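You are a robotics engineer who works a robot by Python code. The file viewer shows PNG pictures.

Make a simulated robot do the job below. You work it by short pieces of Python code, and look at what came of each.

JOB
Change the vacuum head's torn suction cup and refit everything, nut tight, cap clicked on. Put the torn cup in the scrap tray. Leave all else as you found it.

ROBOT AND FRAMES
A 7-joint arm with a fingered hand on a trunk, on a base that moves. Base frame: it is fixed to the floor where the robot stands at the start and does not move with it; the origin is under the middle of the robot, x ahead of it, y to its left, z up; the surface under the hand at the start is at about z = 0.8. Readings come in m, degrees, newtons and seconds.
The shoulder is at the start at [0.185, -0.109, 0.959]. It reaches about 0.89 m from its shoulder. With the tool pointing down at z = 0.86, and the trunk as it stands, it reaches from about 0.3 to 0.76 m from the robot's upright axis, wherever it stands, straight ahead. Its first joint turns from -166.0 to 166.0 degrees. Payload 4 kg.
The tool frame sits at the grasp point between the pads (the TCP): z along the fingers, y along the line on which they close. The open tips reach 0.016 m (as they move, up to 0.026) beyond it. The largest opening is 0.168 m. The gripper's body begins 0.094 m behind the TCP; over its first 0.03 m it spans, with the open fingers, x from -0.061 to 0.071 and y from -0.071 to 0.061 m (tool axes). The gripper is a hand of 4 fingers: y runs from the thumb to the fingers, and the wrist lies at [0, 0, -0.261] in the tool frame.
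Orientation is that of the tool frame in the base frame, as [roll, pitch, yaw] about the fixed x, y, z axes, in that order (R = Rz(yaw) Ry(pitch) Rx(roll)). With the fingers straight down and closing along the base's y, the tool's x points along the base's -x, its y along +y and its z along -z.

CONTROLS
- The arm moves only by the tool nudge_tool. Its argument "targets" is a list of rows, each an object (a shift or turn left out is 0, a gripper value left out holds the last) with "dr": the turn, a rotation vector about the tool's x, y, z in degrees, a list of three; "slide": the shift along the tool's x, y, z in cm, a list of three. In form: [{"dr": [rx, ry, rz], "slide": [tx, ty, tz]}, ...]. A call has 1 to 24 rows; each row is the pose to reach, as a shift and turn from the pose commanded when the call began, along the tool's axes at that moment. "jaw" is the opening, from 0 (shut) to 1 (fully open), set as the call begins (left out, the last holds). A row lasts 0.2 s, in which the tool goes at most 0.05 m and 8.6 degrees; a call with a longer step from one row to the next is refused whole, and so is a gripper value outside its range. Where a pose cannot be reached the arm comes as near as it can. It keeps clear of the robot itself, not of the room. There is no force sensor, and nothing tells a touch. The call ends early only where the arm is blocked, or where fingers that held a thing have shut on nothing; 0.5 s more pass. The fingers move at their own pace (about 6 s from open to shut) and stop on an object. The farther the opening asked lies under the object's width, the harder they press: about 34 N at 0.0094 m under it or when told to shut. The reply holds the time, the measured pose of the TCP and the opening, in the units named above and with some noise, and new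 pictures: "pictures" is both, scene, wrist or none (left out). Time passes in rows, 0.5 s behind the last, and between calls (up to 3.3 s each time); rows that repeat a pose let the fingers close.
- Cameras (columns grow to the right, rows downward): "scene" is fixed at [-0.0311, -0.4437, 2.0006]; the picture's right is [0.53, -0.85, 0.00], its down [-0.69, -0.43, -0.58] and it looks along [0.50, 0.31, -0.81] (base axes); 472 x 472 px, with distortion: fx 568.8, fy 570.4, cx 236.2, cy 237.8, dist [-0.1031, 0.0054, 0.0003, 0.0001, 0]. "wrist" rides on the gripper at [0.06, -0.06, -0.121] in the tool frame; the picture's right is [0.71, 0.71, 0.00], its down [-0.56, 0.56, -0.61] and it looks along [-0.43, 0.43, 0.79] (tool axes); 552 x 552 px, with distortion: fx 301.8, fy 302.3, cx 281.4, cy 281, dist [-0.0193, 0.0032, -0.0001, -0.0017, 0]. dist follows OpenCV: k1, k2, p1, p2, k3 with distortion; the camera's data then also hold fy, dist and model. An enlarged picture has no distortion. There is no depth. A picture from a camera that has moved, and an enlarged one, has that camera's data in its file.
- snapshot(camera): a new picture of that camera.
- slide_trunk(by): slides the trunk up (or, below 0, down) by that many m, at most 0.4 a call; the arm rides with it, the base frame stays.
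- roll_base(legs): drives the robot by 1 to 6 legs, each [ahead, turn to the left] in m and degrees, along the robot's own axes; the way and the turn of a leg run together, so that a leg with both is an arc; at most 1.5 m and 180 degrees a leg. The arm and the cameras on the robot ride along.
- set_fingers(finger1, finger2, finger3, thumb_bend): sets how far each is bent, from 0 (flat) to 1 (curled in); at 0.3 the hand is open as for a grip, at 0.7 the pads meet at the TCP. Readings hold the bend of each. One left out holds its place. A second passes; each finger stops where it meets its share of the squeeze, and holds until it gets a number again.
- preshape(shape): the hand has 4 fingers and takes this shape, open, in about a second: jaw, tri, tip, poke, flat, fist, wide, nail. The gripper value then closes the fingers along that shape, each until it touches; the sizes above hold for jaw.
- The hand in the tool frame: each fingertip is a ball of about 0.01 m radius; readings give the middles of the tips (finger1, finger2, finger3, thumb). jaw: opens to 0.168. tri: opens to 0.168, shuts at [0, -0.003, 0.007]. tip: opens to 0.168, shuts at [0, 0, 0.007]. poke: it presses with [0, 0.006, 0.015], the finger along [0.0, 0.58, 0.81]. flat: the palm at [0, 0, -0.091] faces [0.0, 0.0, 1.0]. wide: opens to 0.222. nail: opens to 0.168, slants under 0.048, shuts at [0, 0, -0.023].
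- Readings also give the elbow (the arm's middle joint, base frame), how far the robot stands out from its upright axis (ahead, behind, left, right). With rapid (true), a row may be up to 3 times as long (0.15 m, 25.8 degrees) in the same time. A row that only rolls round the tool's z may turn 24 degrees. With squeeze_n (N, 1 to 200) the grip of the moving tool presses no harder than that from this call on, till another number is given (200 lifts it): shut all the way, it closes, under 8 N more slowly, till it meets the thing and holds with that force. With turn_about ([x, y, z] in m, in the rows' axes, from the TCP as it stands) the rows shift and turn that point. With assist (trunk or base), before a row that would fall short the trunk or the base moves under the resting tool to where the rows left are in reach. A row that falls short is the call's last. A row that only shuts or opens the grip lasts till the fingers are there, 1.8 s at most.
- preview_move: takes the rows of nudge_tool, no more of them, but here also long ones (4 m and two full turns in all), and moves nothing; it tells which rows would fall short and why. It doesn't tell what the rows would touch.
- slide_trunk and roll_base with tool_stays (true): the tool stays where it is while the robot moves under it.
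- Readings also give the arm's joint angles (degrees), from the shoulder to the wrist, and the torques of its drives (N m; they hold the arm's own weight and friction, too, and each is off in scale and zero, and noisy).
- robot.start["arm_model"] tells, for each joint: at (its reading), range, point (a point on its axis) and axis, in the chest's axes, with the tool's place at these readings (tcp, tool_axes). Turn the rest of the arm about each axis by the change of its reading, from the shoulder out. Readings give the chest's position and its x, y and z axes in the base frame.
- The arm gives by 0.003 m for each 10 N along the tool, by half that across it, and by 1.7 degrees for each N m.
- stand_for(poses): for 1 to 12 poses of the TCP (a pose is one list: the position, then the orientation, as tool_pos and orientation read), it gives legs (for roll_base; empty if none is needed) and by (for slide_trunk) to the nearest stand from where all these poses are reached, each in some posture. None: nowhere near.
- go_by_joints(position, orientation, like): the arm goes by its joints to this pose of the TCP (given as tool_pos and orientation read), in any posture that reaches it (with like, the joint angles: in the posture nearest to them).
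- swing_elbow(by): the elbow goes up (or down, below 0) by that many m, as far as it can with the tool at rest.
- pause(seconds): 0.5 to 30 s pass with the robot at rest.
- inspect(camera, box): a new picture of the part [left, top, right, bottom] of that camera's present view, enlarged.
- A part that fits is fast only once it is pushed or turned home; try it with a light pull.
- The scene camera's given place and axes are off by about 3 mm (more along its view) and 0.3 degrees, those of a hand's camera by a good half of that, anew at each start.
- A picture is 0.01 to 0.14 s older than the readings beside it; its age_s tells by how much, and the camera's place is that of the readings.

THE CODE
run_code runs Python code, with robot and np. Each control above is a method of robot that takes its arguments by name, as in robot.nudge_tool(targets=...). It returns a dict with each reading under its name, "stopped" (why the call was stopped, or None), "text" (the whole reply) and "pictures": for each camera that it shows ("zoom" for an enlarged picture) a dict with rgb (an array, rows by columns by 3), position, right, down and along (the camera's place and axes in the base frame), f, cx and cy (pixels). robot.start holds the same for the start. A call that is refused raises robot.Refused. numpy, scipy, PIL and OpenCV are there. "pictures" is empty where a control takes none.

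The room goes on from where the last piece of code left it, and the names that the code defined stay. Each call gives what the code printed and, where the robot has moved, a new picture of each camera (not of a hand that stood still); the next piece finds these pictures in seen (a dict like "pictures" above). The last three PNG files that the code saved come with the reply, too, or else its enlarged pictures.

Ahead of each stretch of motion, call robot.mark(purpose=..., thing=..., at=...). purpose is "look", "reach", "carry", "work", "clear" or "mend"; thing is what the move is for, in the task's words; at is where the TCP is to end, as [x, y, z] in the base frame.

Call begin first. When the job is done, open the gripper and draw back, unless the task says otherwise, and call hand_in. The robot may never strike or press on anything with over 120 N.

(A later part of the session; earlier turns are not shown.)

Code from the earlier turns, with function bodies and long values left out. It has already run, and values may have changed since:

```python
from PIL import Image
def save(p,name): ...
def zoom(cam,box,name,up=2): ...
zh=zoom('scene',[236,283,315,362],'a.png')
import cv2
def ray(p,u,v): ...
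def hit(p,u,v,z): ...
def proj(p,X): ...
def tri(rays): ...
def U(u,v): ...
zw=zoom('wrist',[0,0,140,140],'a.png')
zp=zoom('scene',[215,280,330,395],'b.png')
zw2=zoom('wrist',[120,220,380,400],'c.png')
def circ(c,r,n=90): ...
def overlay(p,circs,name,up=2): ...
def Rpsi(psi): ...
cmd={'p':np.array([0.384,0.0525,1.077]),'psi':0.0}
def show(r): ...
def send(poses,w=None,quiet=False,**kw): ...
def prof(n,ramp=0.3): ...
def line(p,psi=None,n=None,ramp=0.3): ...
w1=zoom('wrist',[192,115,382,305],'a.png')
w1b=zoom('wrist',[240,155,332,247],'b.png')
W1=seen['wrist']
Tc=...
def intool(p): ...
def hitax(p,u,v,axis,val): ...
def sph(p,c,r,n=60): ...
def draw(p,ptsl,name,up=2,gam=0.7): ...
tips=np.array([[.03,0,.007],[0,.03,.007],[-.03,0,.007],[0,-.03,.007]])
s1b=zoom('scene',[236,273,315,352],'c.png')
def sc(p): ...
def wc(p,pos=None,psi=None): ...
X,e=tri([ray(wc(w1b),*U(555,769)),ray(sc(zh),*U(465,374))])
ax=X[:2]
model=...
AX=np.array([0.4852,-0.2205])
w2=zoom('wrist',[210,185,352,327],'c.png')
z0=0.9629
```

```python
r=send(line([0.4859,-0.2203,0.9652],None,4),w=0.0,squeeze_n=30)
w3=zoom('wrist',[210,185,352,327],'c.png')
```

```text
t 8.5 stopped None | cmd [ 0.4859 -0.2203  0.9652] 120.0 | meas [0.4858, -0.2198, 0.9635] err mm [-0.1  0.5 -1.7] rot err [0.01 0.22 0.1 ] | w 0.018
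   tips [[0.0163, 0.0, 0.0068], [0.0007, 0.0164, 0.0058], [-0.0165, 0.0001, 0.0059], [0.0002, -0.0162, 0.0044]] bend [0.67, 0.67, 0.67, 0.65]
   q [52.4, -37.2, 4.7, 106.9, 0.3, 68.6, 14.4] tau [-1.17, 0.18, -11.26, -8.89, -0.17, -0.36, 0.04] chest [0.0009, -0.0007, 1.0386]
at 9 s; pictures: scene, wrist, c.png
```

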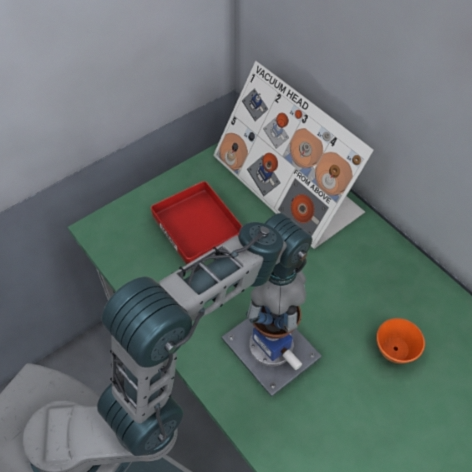

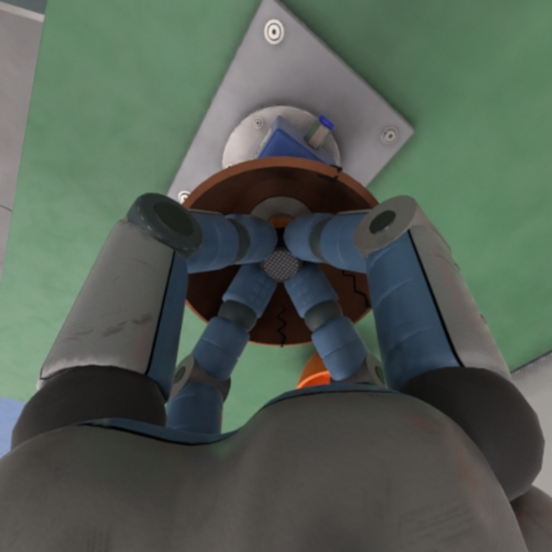

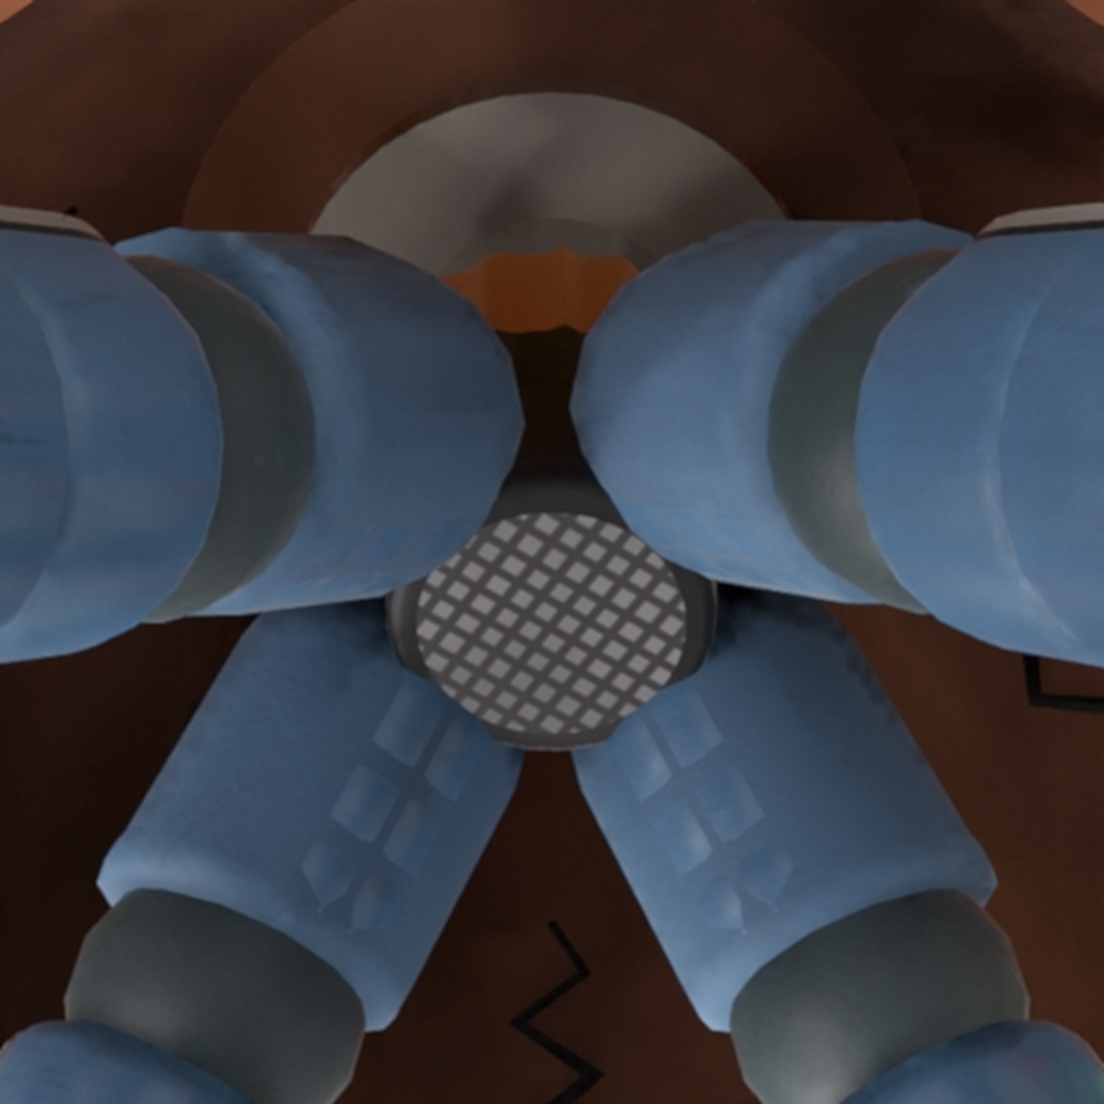

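```python
AX=np.array([0.4856,-0.2204])
robot.mark(purpose='work',thing='cap',at=[*AX,1.01])
r=send(line([*AX,1.01],None,9,ramp=0.5))
w4=zoom('wrist',[210,165,352,307],'c.png');P4=cmd['p'].copy()
s4=zoom('scene',[236,273,315,352],'b.png')
```

```text
t 10.5 stopped None | cmd [ 0.4856 -0.2204  1.01  ] 120.0 | meas [0.4852, -0.2206, 1.0094] err mm [-0.4 -0.2 -0.6] rot err [-0.12  0.19  0.2 ] | w 0.0184
   tips [[0.0163, 0.0, 0.0068], [0.0007, 0.0164, 0.0058], [-0.0165, 0.0001, 0.0059], [0.0002, -0.0162, 0.0044]] bend [0.67, 0.67, 0.67, 0.65]
   q [51.1, -35.5, 2.5, 100.2, 0.6, 77.5, 13.7] tau [-0.32, 0.38, -8.89, -6.98, 0.04, 0.08, -0.02] chest [0.0008, -0.0005, 1.0386]
at 11 s; pictures: scene, wrist, c.png, b.png
```

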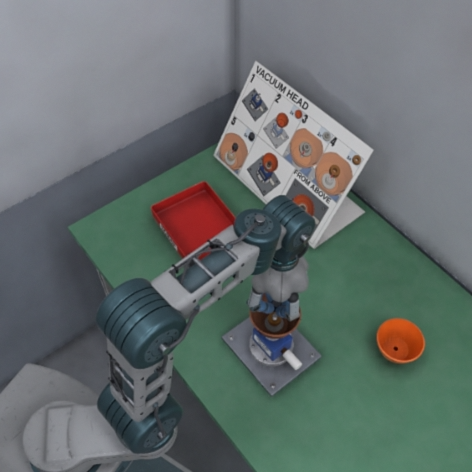

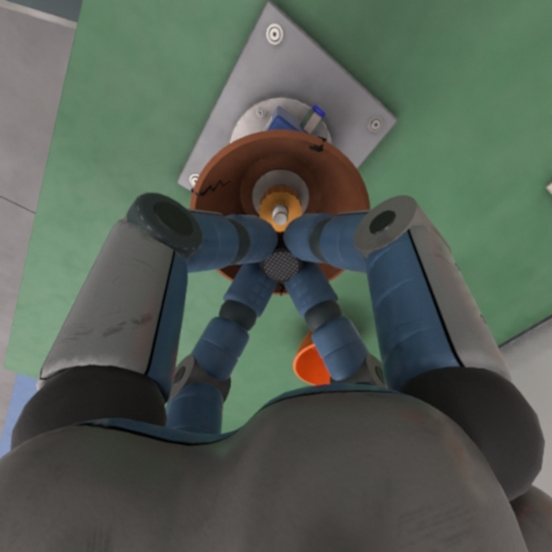

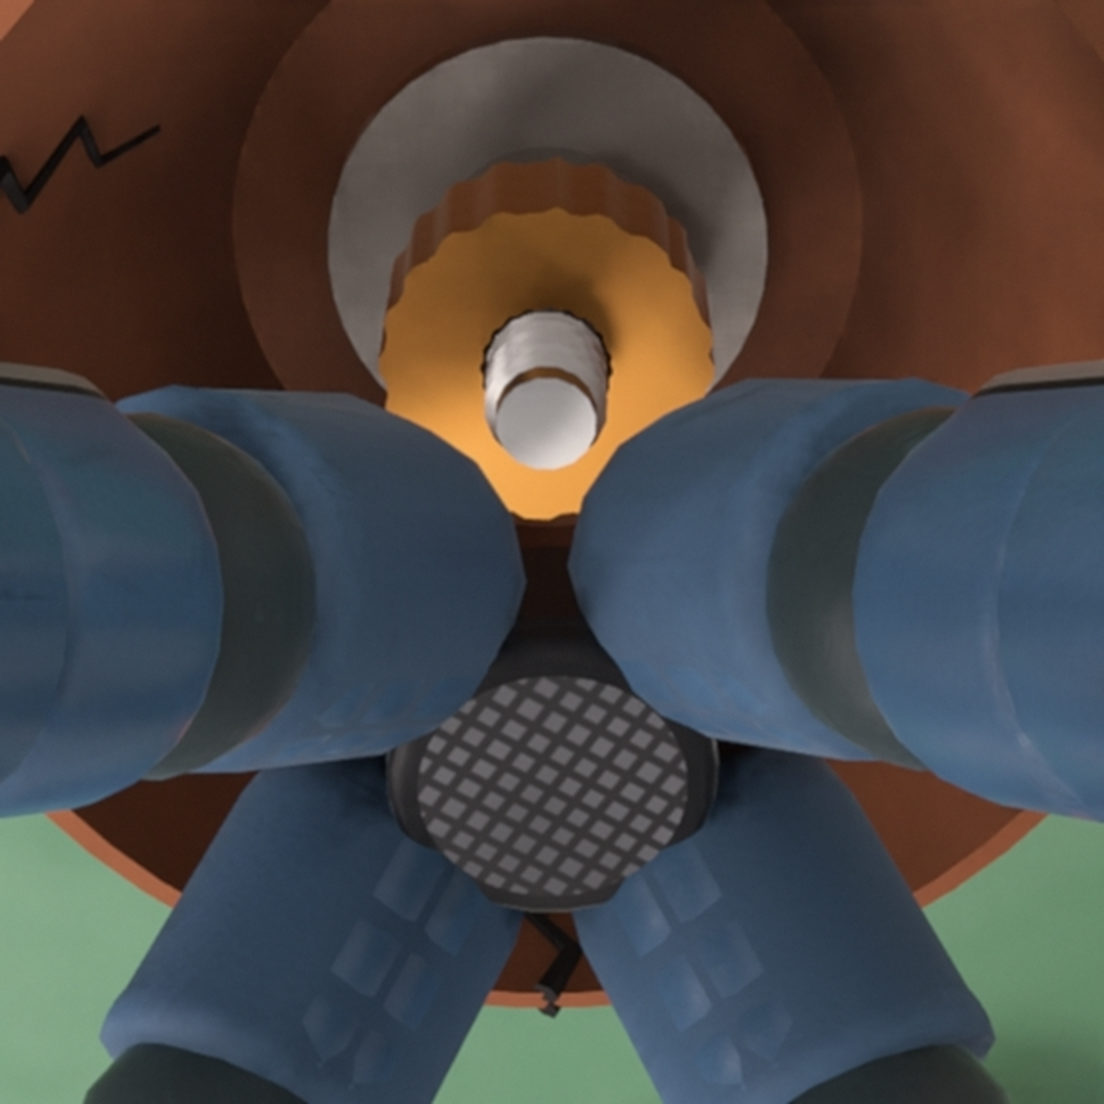

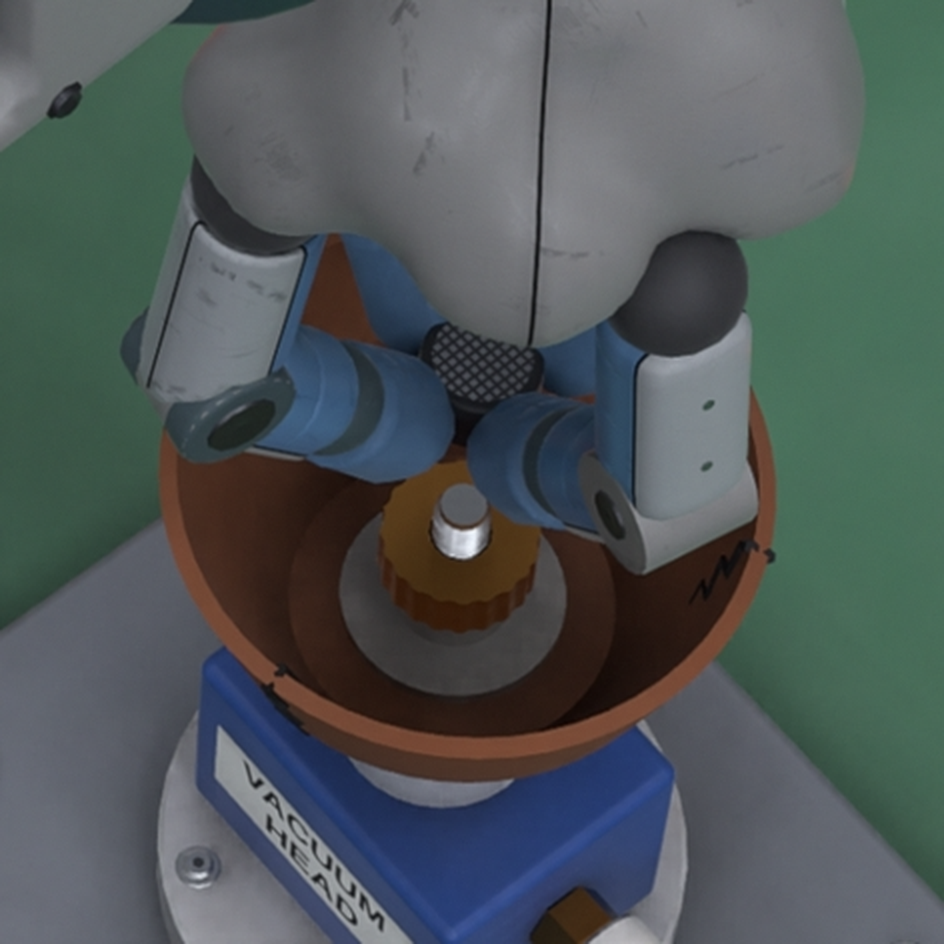

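```python
print('stud top',tri([ray(wc(w4),*U(546,423)),ray(sc(s4),*U(464,505))]))
tcn=zoom('scene',[40,190,119,269],'a.png')
w4b=zoom('wrist',[330,70,422,162],'b.png')
w4c=zoom('wrist',[0,0,276,276],'c.png');W4=seen['wrist']
```

```text
stud top (array([ 0.4855, -0.2206,  0.9586]), [np.float64(6.889192368671514e-05), np.float64(6.889192368675888e-05)])
at 11 s; pictures: a.png, b.png, c.png
```

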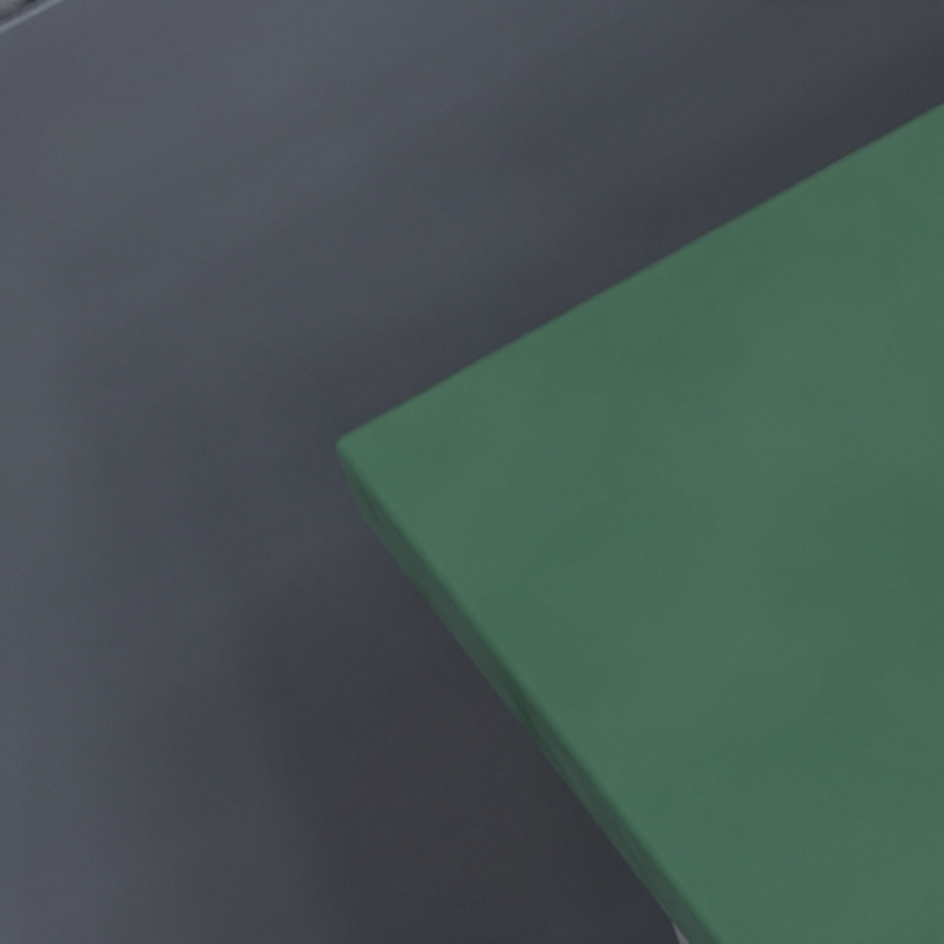

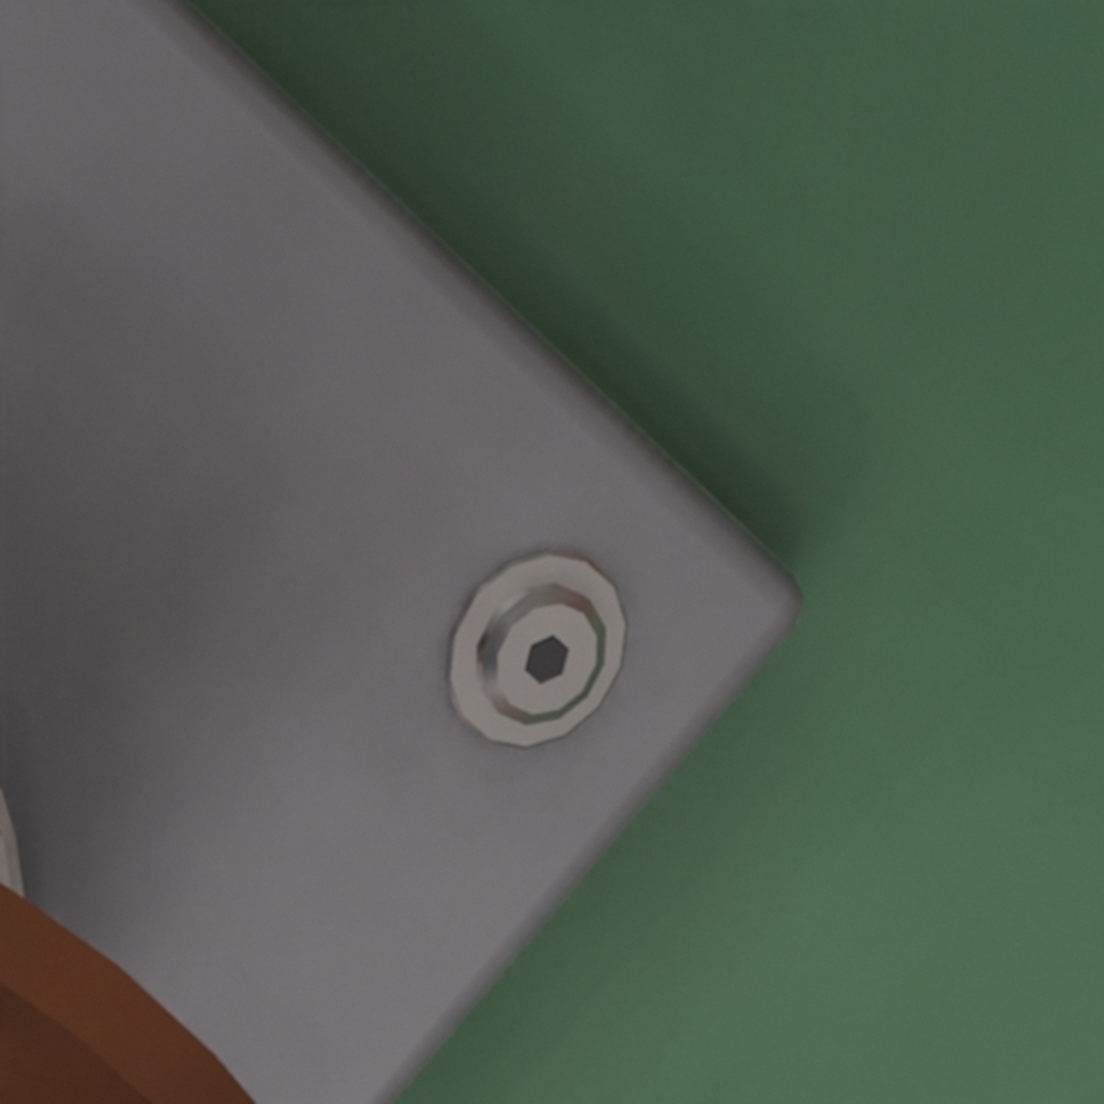

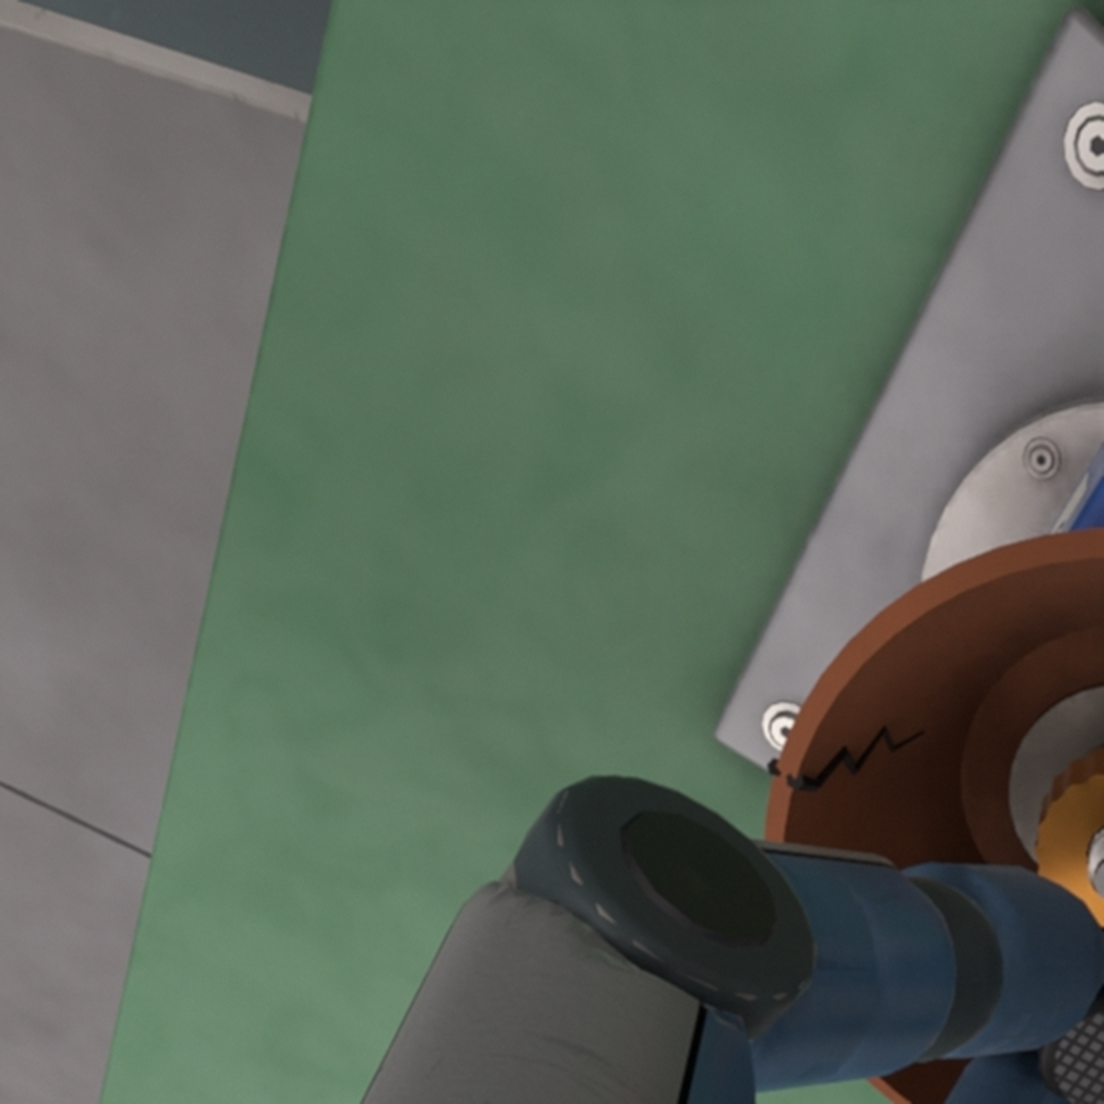

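```python
te=zoom('scene',[170,350,270,450],'a.png')
g=np.asarray(te['rgb']).astype(float); gg=g[...,1]-g[...,0]
pts=[]
for v in range(120,460,40):
    row=cv2.GaussianBlur(gg,(0,0),1)[v]; u=np.argmax(row>18); pts.append((u-0.5,v))
print(pts)
for z in (0.795,0.80,0.805,0.81):
    A=hit(wc(w4c),*U(334,0),z);B=hit(wc(w4c),*U(102,1100),z);n=np.cross(B-A,[0,0,1]);n/=np.linalg.norm(n)
    print(z,A,B,[round(float((hit(sc(te),*q,z)-A)@n*1e3),1) for q in pts])
print(tri([ray(wc(zw2,[0.384,0.0525,1.077],0),*U(1058,622)),ray(sc(tcn),*U(338,440))]))
print('screw2',tri([ray(wc(w4b),*U(546,659)),ray(wc(zw,[0.384,0.0525,1.077],0),*U(212,874))]))
# plate corner: top (996,505), bottom (1030,515) in start picture
o,d=ray(wc(zw,[0.384,0.0525,1.077],0),*U(811,450)); print(hit(wc(zw,[0.384,0.0525,1.077],0),*U(811,450),0.8155))
for z in (0.8155,0.812,0.81): print(z,hit(wc(zw,[0.384,0.0525,1.077],0),*U(822,447),z),hit(wc(zw,[0.384,0.0525,1.077],0),*U(1003,505),z))
for z in (0.805,0.802,0.80): print(z,hit(wc(zw,[0.384,0.0525,1.077],0),*U(1030,507),z))
```

```text
[(np.float64(52.5), 120), (np.float64(77.5), 160), (np.float64(108.5), 200), (np.float64(138.5), 240), (np.float64(23.5), 280), (np.float64(199.5), 320), (np.float64(230.5), 360), (np.float64(260.5), 400), (np.float64(291.5), 440)]
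0.795 [ 0.2973 -0.1481  0.795 ] [ 0.1791 -0.4738  0.795 ] [-0.2, 1.9, 1.8, 2.1, 55.4, 2.3, 2.1, 2.4, 2.3]
0.8 [ 0.2998 -0.1479  0.8   ] [ 0.1833 -0.4688  0.8   ] [2.9, 5.1, 5.0, 5.2, 58.3, 5.4, 5.3, 5.5, 5.4]
0.805 [ 0.3023 -0.1478  0.805 ] [ 0.1876 -0.4639  0.805 ] [6.0, 8.2, 8.1, 8.3, 61.2, 8.5, 8.4, 8.6, 8.5]
0.81 [ 0.3048 -0.1476  0.81  ] [ 0.1918 -0.4589  0.81  ] [9.2, 11.3, 11.2, 11.5, 64.1, 11.6, 11.5, 11.7, 11.6]
(array([0.5075, 0.4195, 0.7886]), [np.float64(0.0008808554126488926), np.float64(0.0008808554126491282)])
screw2 (array([ 0.564 , -0.1702,  0.8198]), [np.float64(0.0005535186501138287), np.float64(0.0005535186501136868)])
[ 0.4566 -0.1327  0.8155]
0.8155 [ 0.4552 -0.1318  0.8155] [ 0.444  -0.1117  0.8155]
0.812 [ 0.4564 -0.1329  0.812 ] [ 0.4451 -0.1127  0.812 ]
0.81 [ 0.4571 -0.1335  0.81  ] [ 0.4458 -0.1132  0.81  ]
0.805 [ 0.4449 -0.1119  0.805 ]
0.802 [ 0.4458 -0.1127  0.802 ]
0.8 [ 0.4464 -0.1132  0.8   ]
at 11 s; pictures: a.png
```

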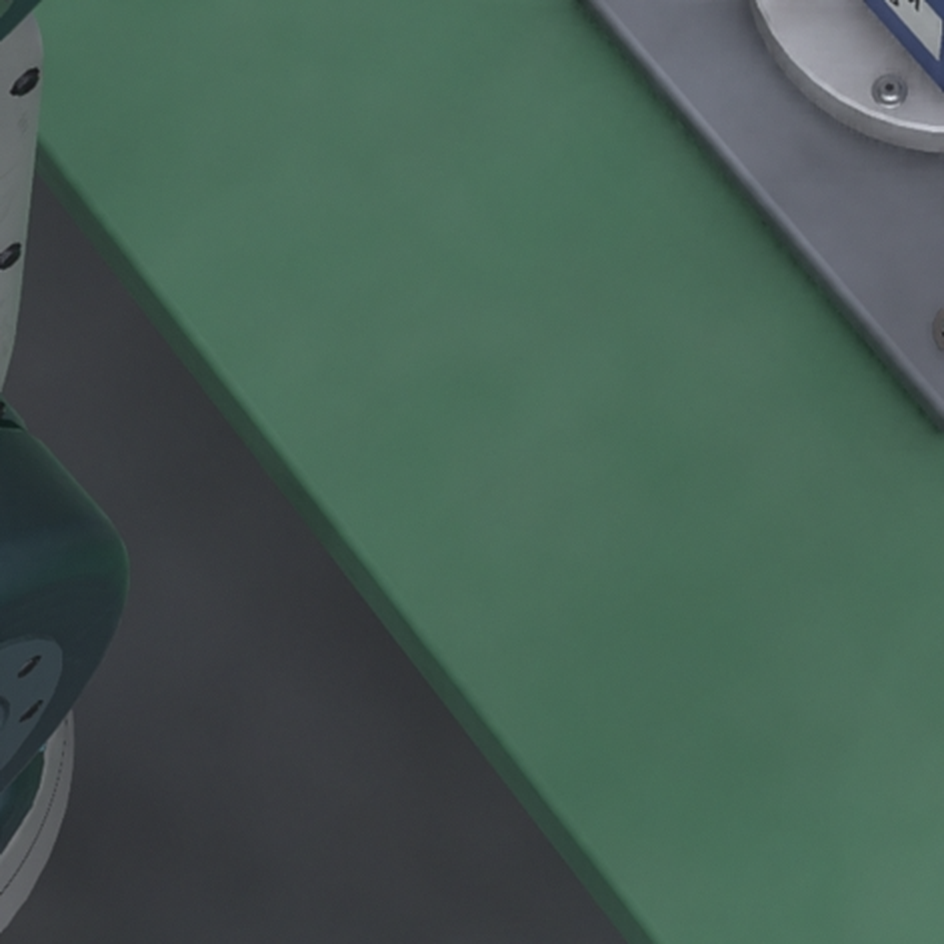

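```python
from math import comb
def bez(ctrl,psi=None,n=None,ramp=0.35,psispan=(0,1)):
    C=np.array([cmd['p']]+[np.array(c,float) for c in ctrl]);k=len(C)-1
    t=np.linspace(0,1,400);B=sum(comb(k,i)*(t**i*(1-t)**(k-i))[:,None]*C[i] for i in range(k+1))
    s=np.r_[0,np.cumsum(np.linalg.norm(np.diff(B,axis=0),axis=1))];L=s[-1]
    psi=cmd['psi'] if psi is None else psi
    if n is None: n=int(max(4,np.ceil(L/0.027),np.ceil(abs(psi-cmd['psi'])/6.3)))
    S_=prof(n,ramp);Q=prof(n,0.22)
    return [(np.array([np.interp(a*L,s,B[:,j]) for j in range(3)]),cmd['psi']+(psi-cmd['psi'])*q) for a,q in zip(S_,Q)]
def prev(poses):
    R=Rpsi(cmd['psi'])
    return robot.preview_move(targets=[{'slide':(R.T@(np.array(p)-cmd['p'])*100).tolist(),'dr':[0,0,float(ps-cmd['psi'])]} for p,ps in poses])['text']
AX=np.array([0.4856,-0.2205])
CAP=np.array([0.345,-0.405]);NUT=np.array([0.41,-0.43]);SPC=np.array([0.476,-0.455])
path=bez([[*(AX+CAP)/2,1.02],[*CAP,1.02],[*CAP,0.95],[*CAP,0.8185]],190,16)
for p,ps in path: print(p,round(ps),round(np.linalg.norm(p[:2]-AX),3))
t=prev(path);print(t)
if t.startswith('every'):
    robot.mark(purpose='carry',thing='cap',at=[*CAP,0.817])
    r=send(path)
    w5=zoom('wrist',[210,165,352,307],'c.png')
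```

```text
[ 0.4837 -0.223   1.0103] 121 0.003
[ 0.4778 -0.2306  1.0111] 123 0.013
[ 0.4681 -0.2434  1.0122] 127 0.029
[ 0.4544 -0.2613  1.0134] 133 0.051
[ 0.4369 -0.2844  1.0139] 138 0.08
[ 0.4154 -0.3125  1.0122] 144 0.116
[ 0.3939 -0.3408  1.0061] 149 0.151
[ 0.3739 -0.3671  0.9921] 155 0.184
[ 0.3584 -0.3874  0.967 ] 161 0.21
[ 0.3499 -0.3986  0.9339] 166 0.224
[ 0.3464 -0.4032  0.899 ] 172 0.23
[ 0.3453 -0.4046  0.87  ] 177 0.231
[ 0.3451 -0.4049  0.8475] 183 0.232
[ 0.345  -0.405   0.8314] 187 0.232
[ 0.345  -0.405   0.8217] 189 0.232
[ 0.345  -0.405   0.8185] 190 0.232
every row is in reach
fingertips at the last pose, as now bent (base frame): [[0.361, -0.408, 0.813], [0.342, -0.421, 0.813], [0.329, -0.402, 0.813], [0.348, -0.389, 0.814]]
t 14.2 stopped None | cmd [ 0.345  -0.405   0.8185] 190.0 | meas [0.3448, -0.4058, 0.8189] err mm [-0.2 -0.8  0.4] rot err [0.03 0.2  0.  ] | w 0.0184
   tips [[0.0163, 0.0, 0.0068], [0.0007, 0.0164, 0.0058], [-0.0165, 0.0001, 0.0059], [0.0002, -0.0162, 0.0044]] bend [0.67, 0.67, 0.67, 0.65]
   q [65.5, -16.0, 19.2, 120.3, 0.2, 40.6, 50.4] tau [-0.14, -0.1, -11.2, -4.76, -0.14, 0.04, -0.02] chest [0.0007, -0.0005, 1.0386]
at 14 s; pictures: scene, wrist, c.png
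```

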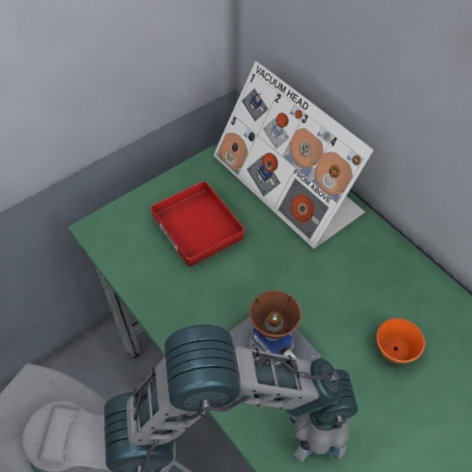

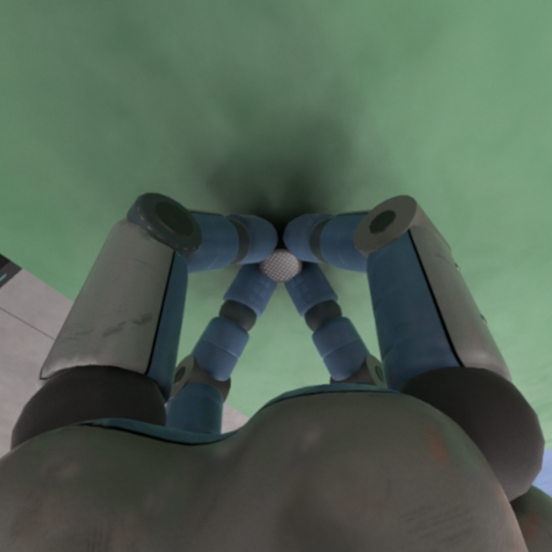

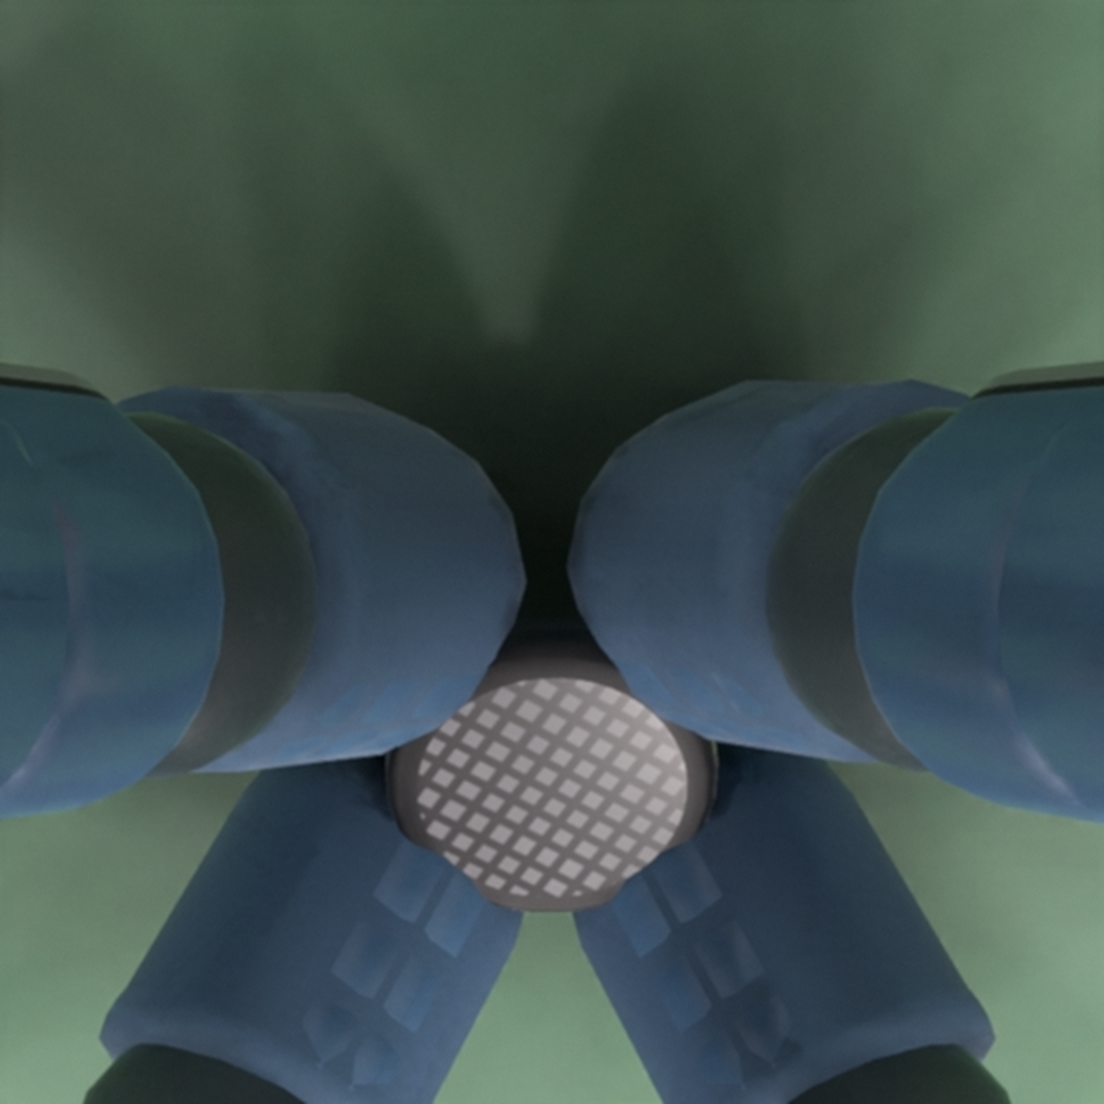

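```python
r=send(line([*CAP,0.8152],None,2))
```

```text
t 15.2 stopped None | cmd [ 0.345  -0.405   0.8152] 190.0 | meas [0.3467, -0.4042, 0.817] err mm [1.7 0.8 1.8] rot err [0.02 0.1  0.1 ] | w 0.0189
   tips [[0.0163, 0.0, 0.0068], [0.0007, 0.0164, 0.0058], [-0.0165, 0.0001, 0.0059], [0.0002, -0.0162, 0.0044]] bend [0.67, 0.67, 0.67, 0.65]
   q [65.5, -16.0, 19.5, 120.4, 0.2, 40.1, 50.3] tau [0.21, 0.18, -9.64, -3.93, -0.06, -0.15, 0.01] chest [0.0006, -0.0004, 1.0387]
at 15 s; pictures: scene, wrist
```

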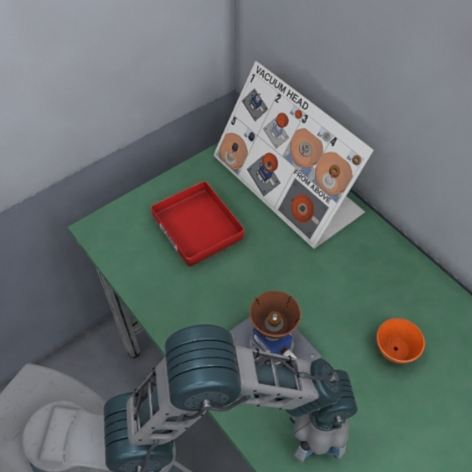

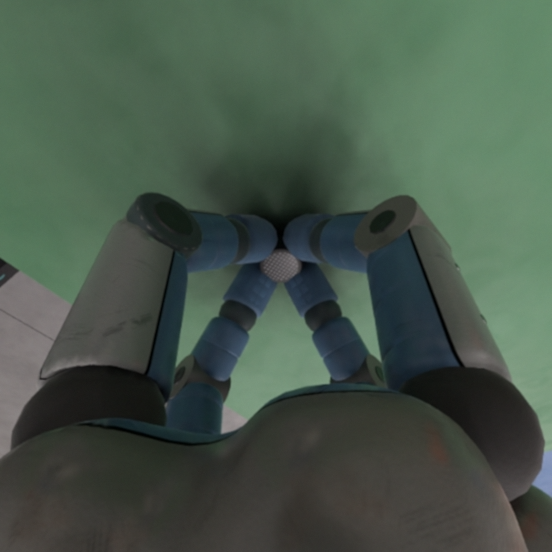

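```python
robot.mark(purpose='clear',thing='cap',at=[*CAP,0.85])
r=send(line([*CAP,0.8168],None,3),w=0.033)
w5=zoom('wrist',[210,165,352,307],'c.png');P5=(cmd['p'].copy(),cmd['psi'])
```

```text
t 17.1 stopped None | cmd [ 0.345  -0.405   0.8168] 190.0 | meas [0.3458, -0.4052, 0.8177] err mm [ 0.8 -0.2  0.9] rot err [0.03 0.2  0.1 ] | w 0.0332
   tips [[0.0276, 0.0006, 0.0067], [0.0, 0.0271, 0.0074], [-0.0269, -0.0003, 0.0079], [0.0, -0.0268, 0.0073]] bend [0.61, 0.61, 0.61, 0.62]
   q [65.5, -15.9, 19.3, 120.3, 0.1, 40.4, 50.3] tau [0.33, 0.22, -9.25, -3.95, -0.18, 0.16, -0.03] chest [0.0007, -0.0006, 1.0386]
at 17 s; pictures: scene, wrist, c.png
```

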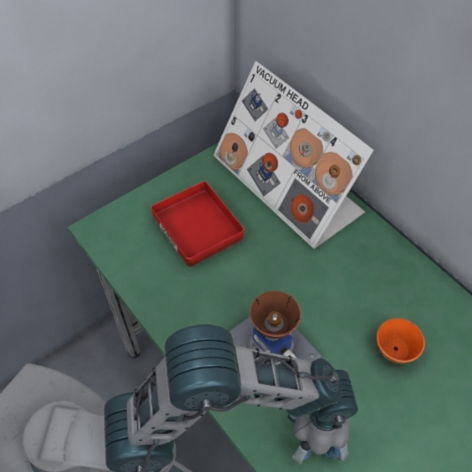

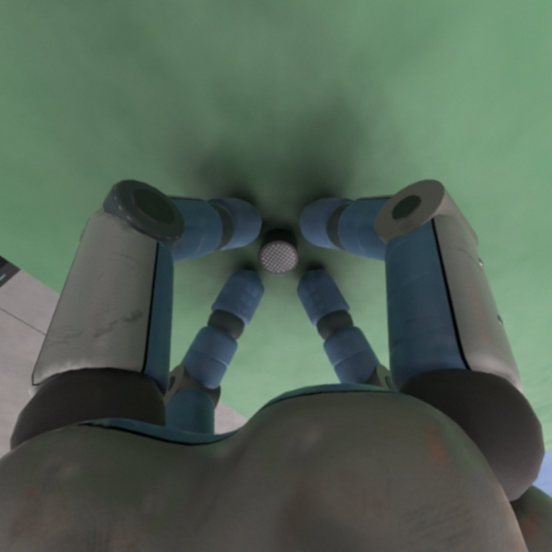

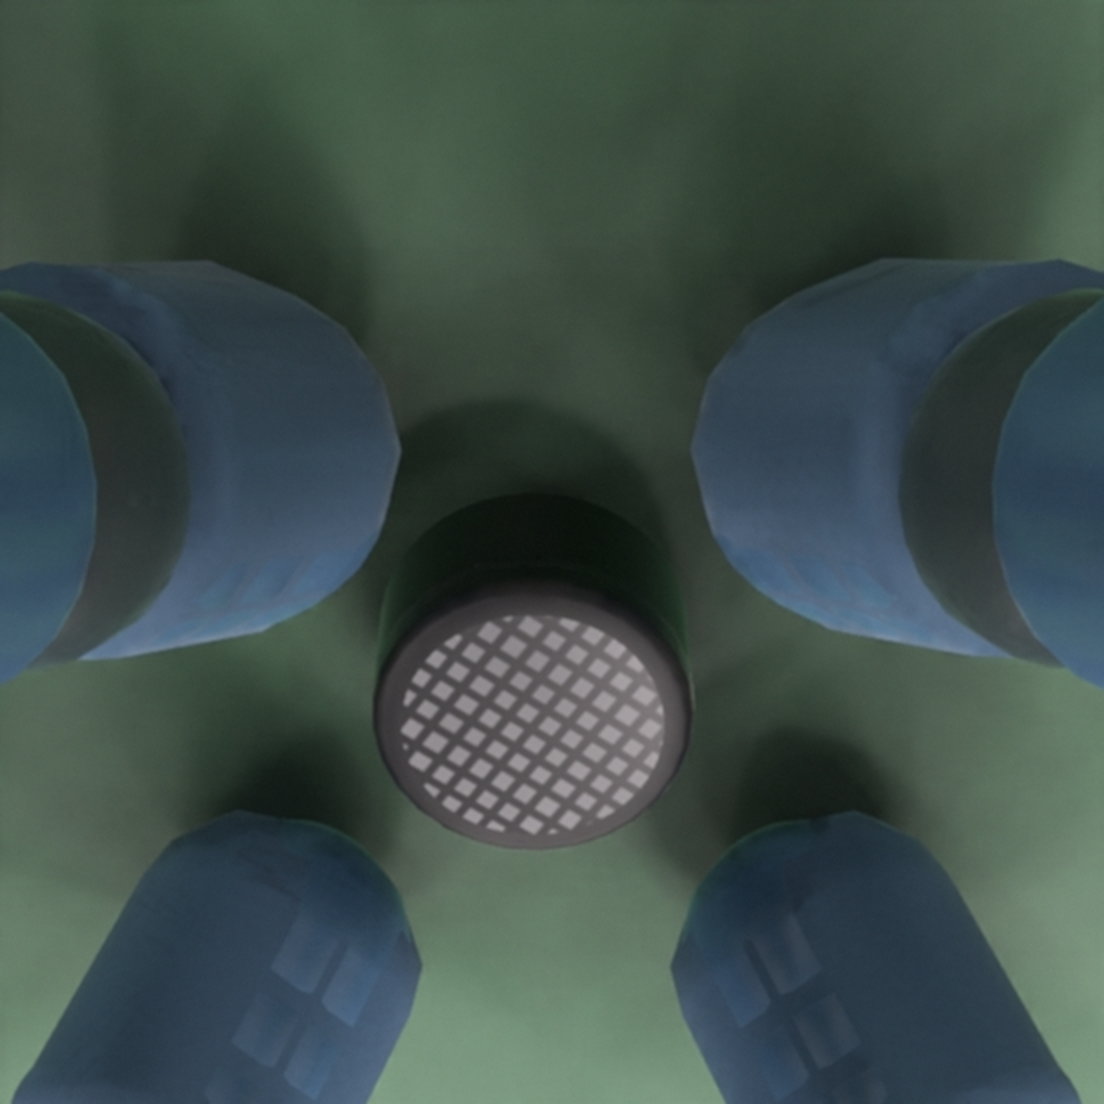

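```python
print('cap at',hit(wc(w5,[0.3456,-0.4052,0.8177]),*U(533,724),0.8128))
wf=zoom('wrist',[270,255,430,415],'c.png')
q=intool(wf)
tip=np.array([0,0.027,0.0073])
L=[]
a=np.radians(33)
for s_ in (0,0.015,0.03,0.045,0.06):
    L.append(sph(q,tip+s_*np.array([0,np.sin(a),-np.cos(a)]),0.01))
draw(q,L,'a.png')
wf2=zoom('wrist',[280,150,470,340],'c.png');q=intool(wf2)
tip=np.array([0.027,0,0.0073])
draw(q,[sph(q,tip+s_*np.array([np.sin(a),0,-np.cos(a)]),0.01) for s_ in (0,0.015,0.03,0.045,0.06)],'b.png')
```

```text
cap at [ 0.3464 -0.4036  0.8128]
at 17 s; pictures: a.png, c.png, b.png
```

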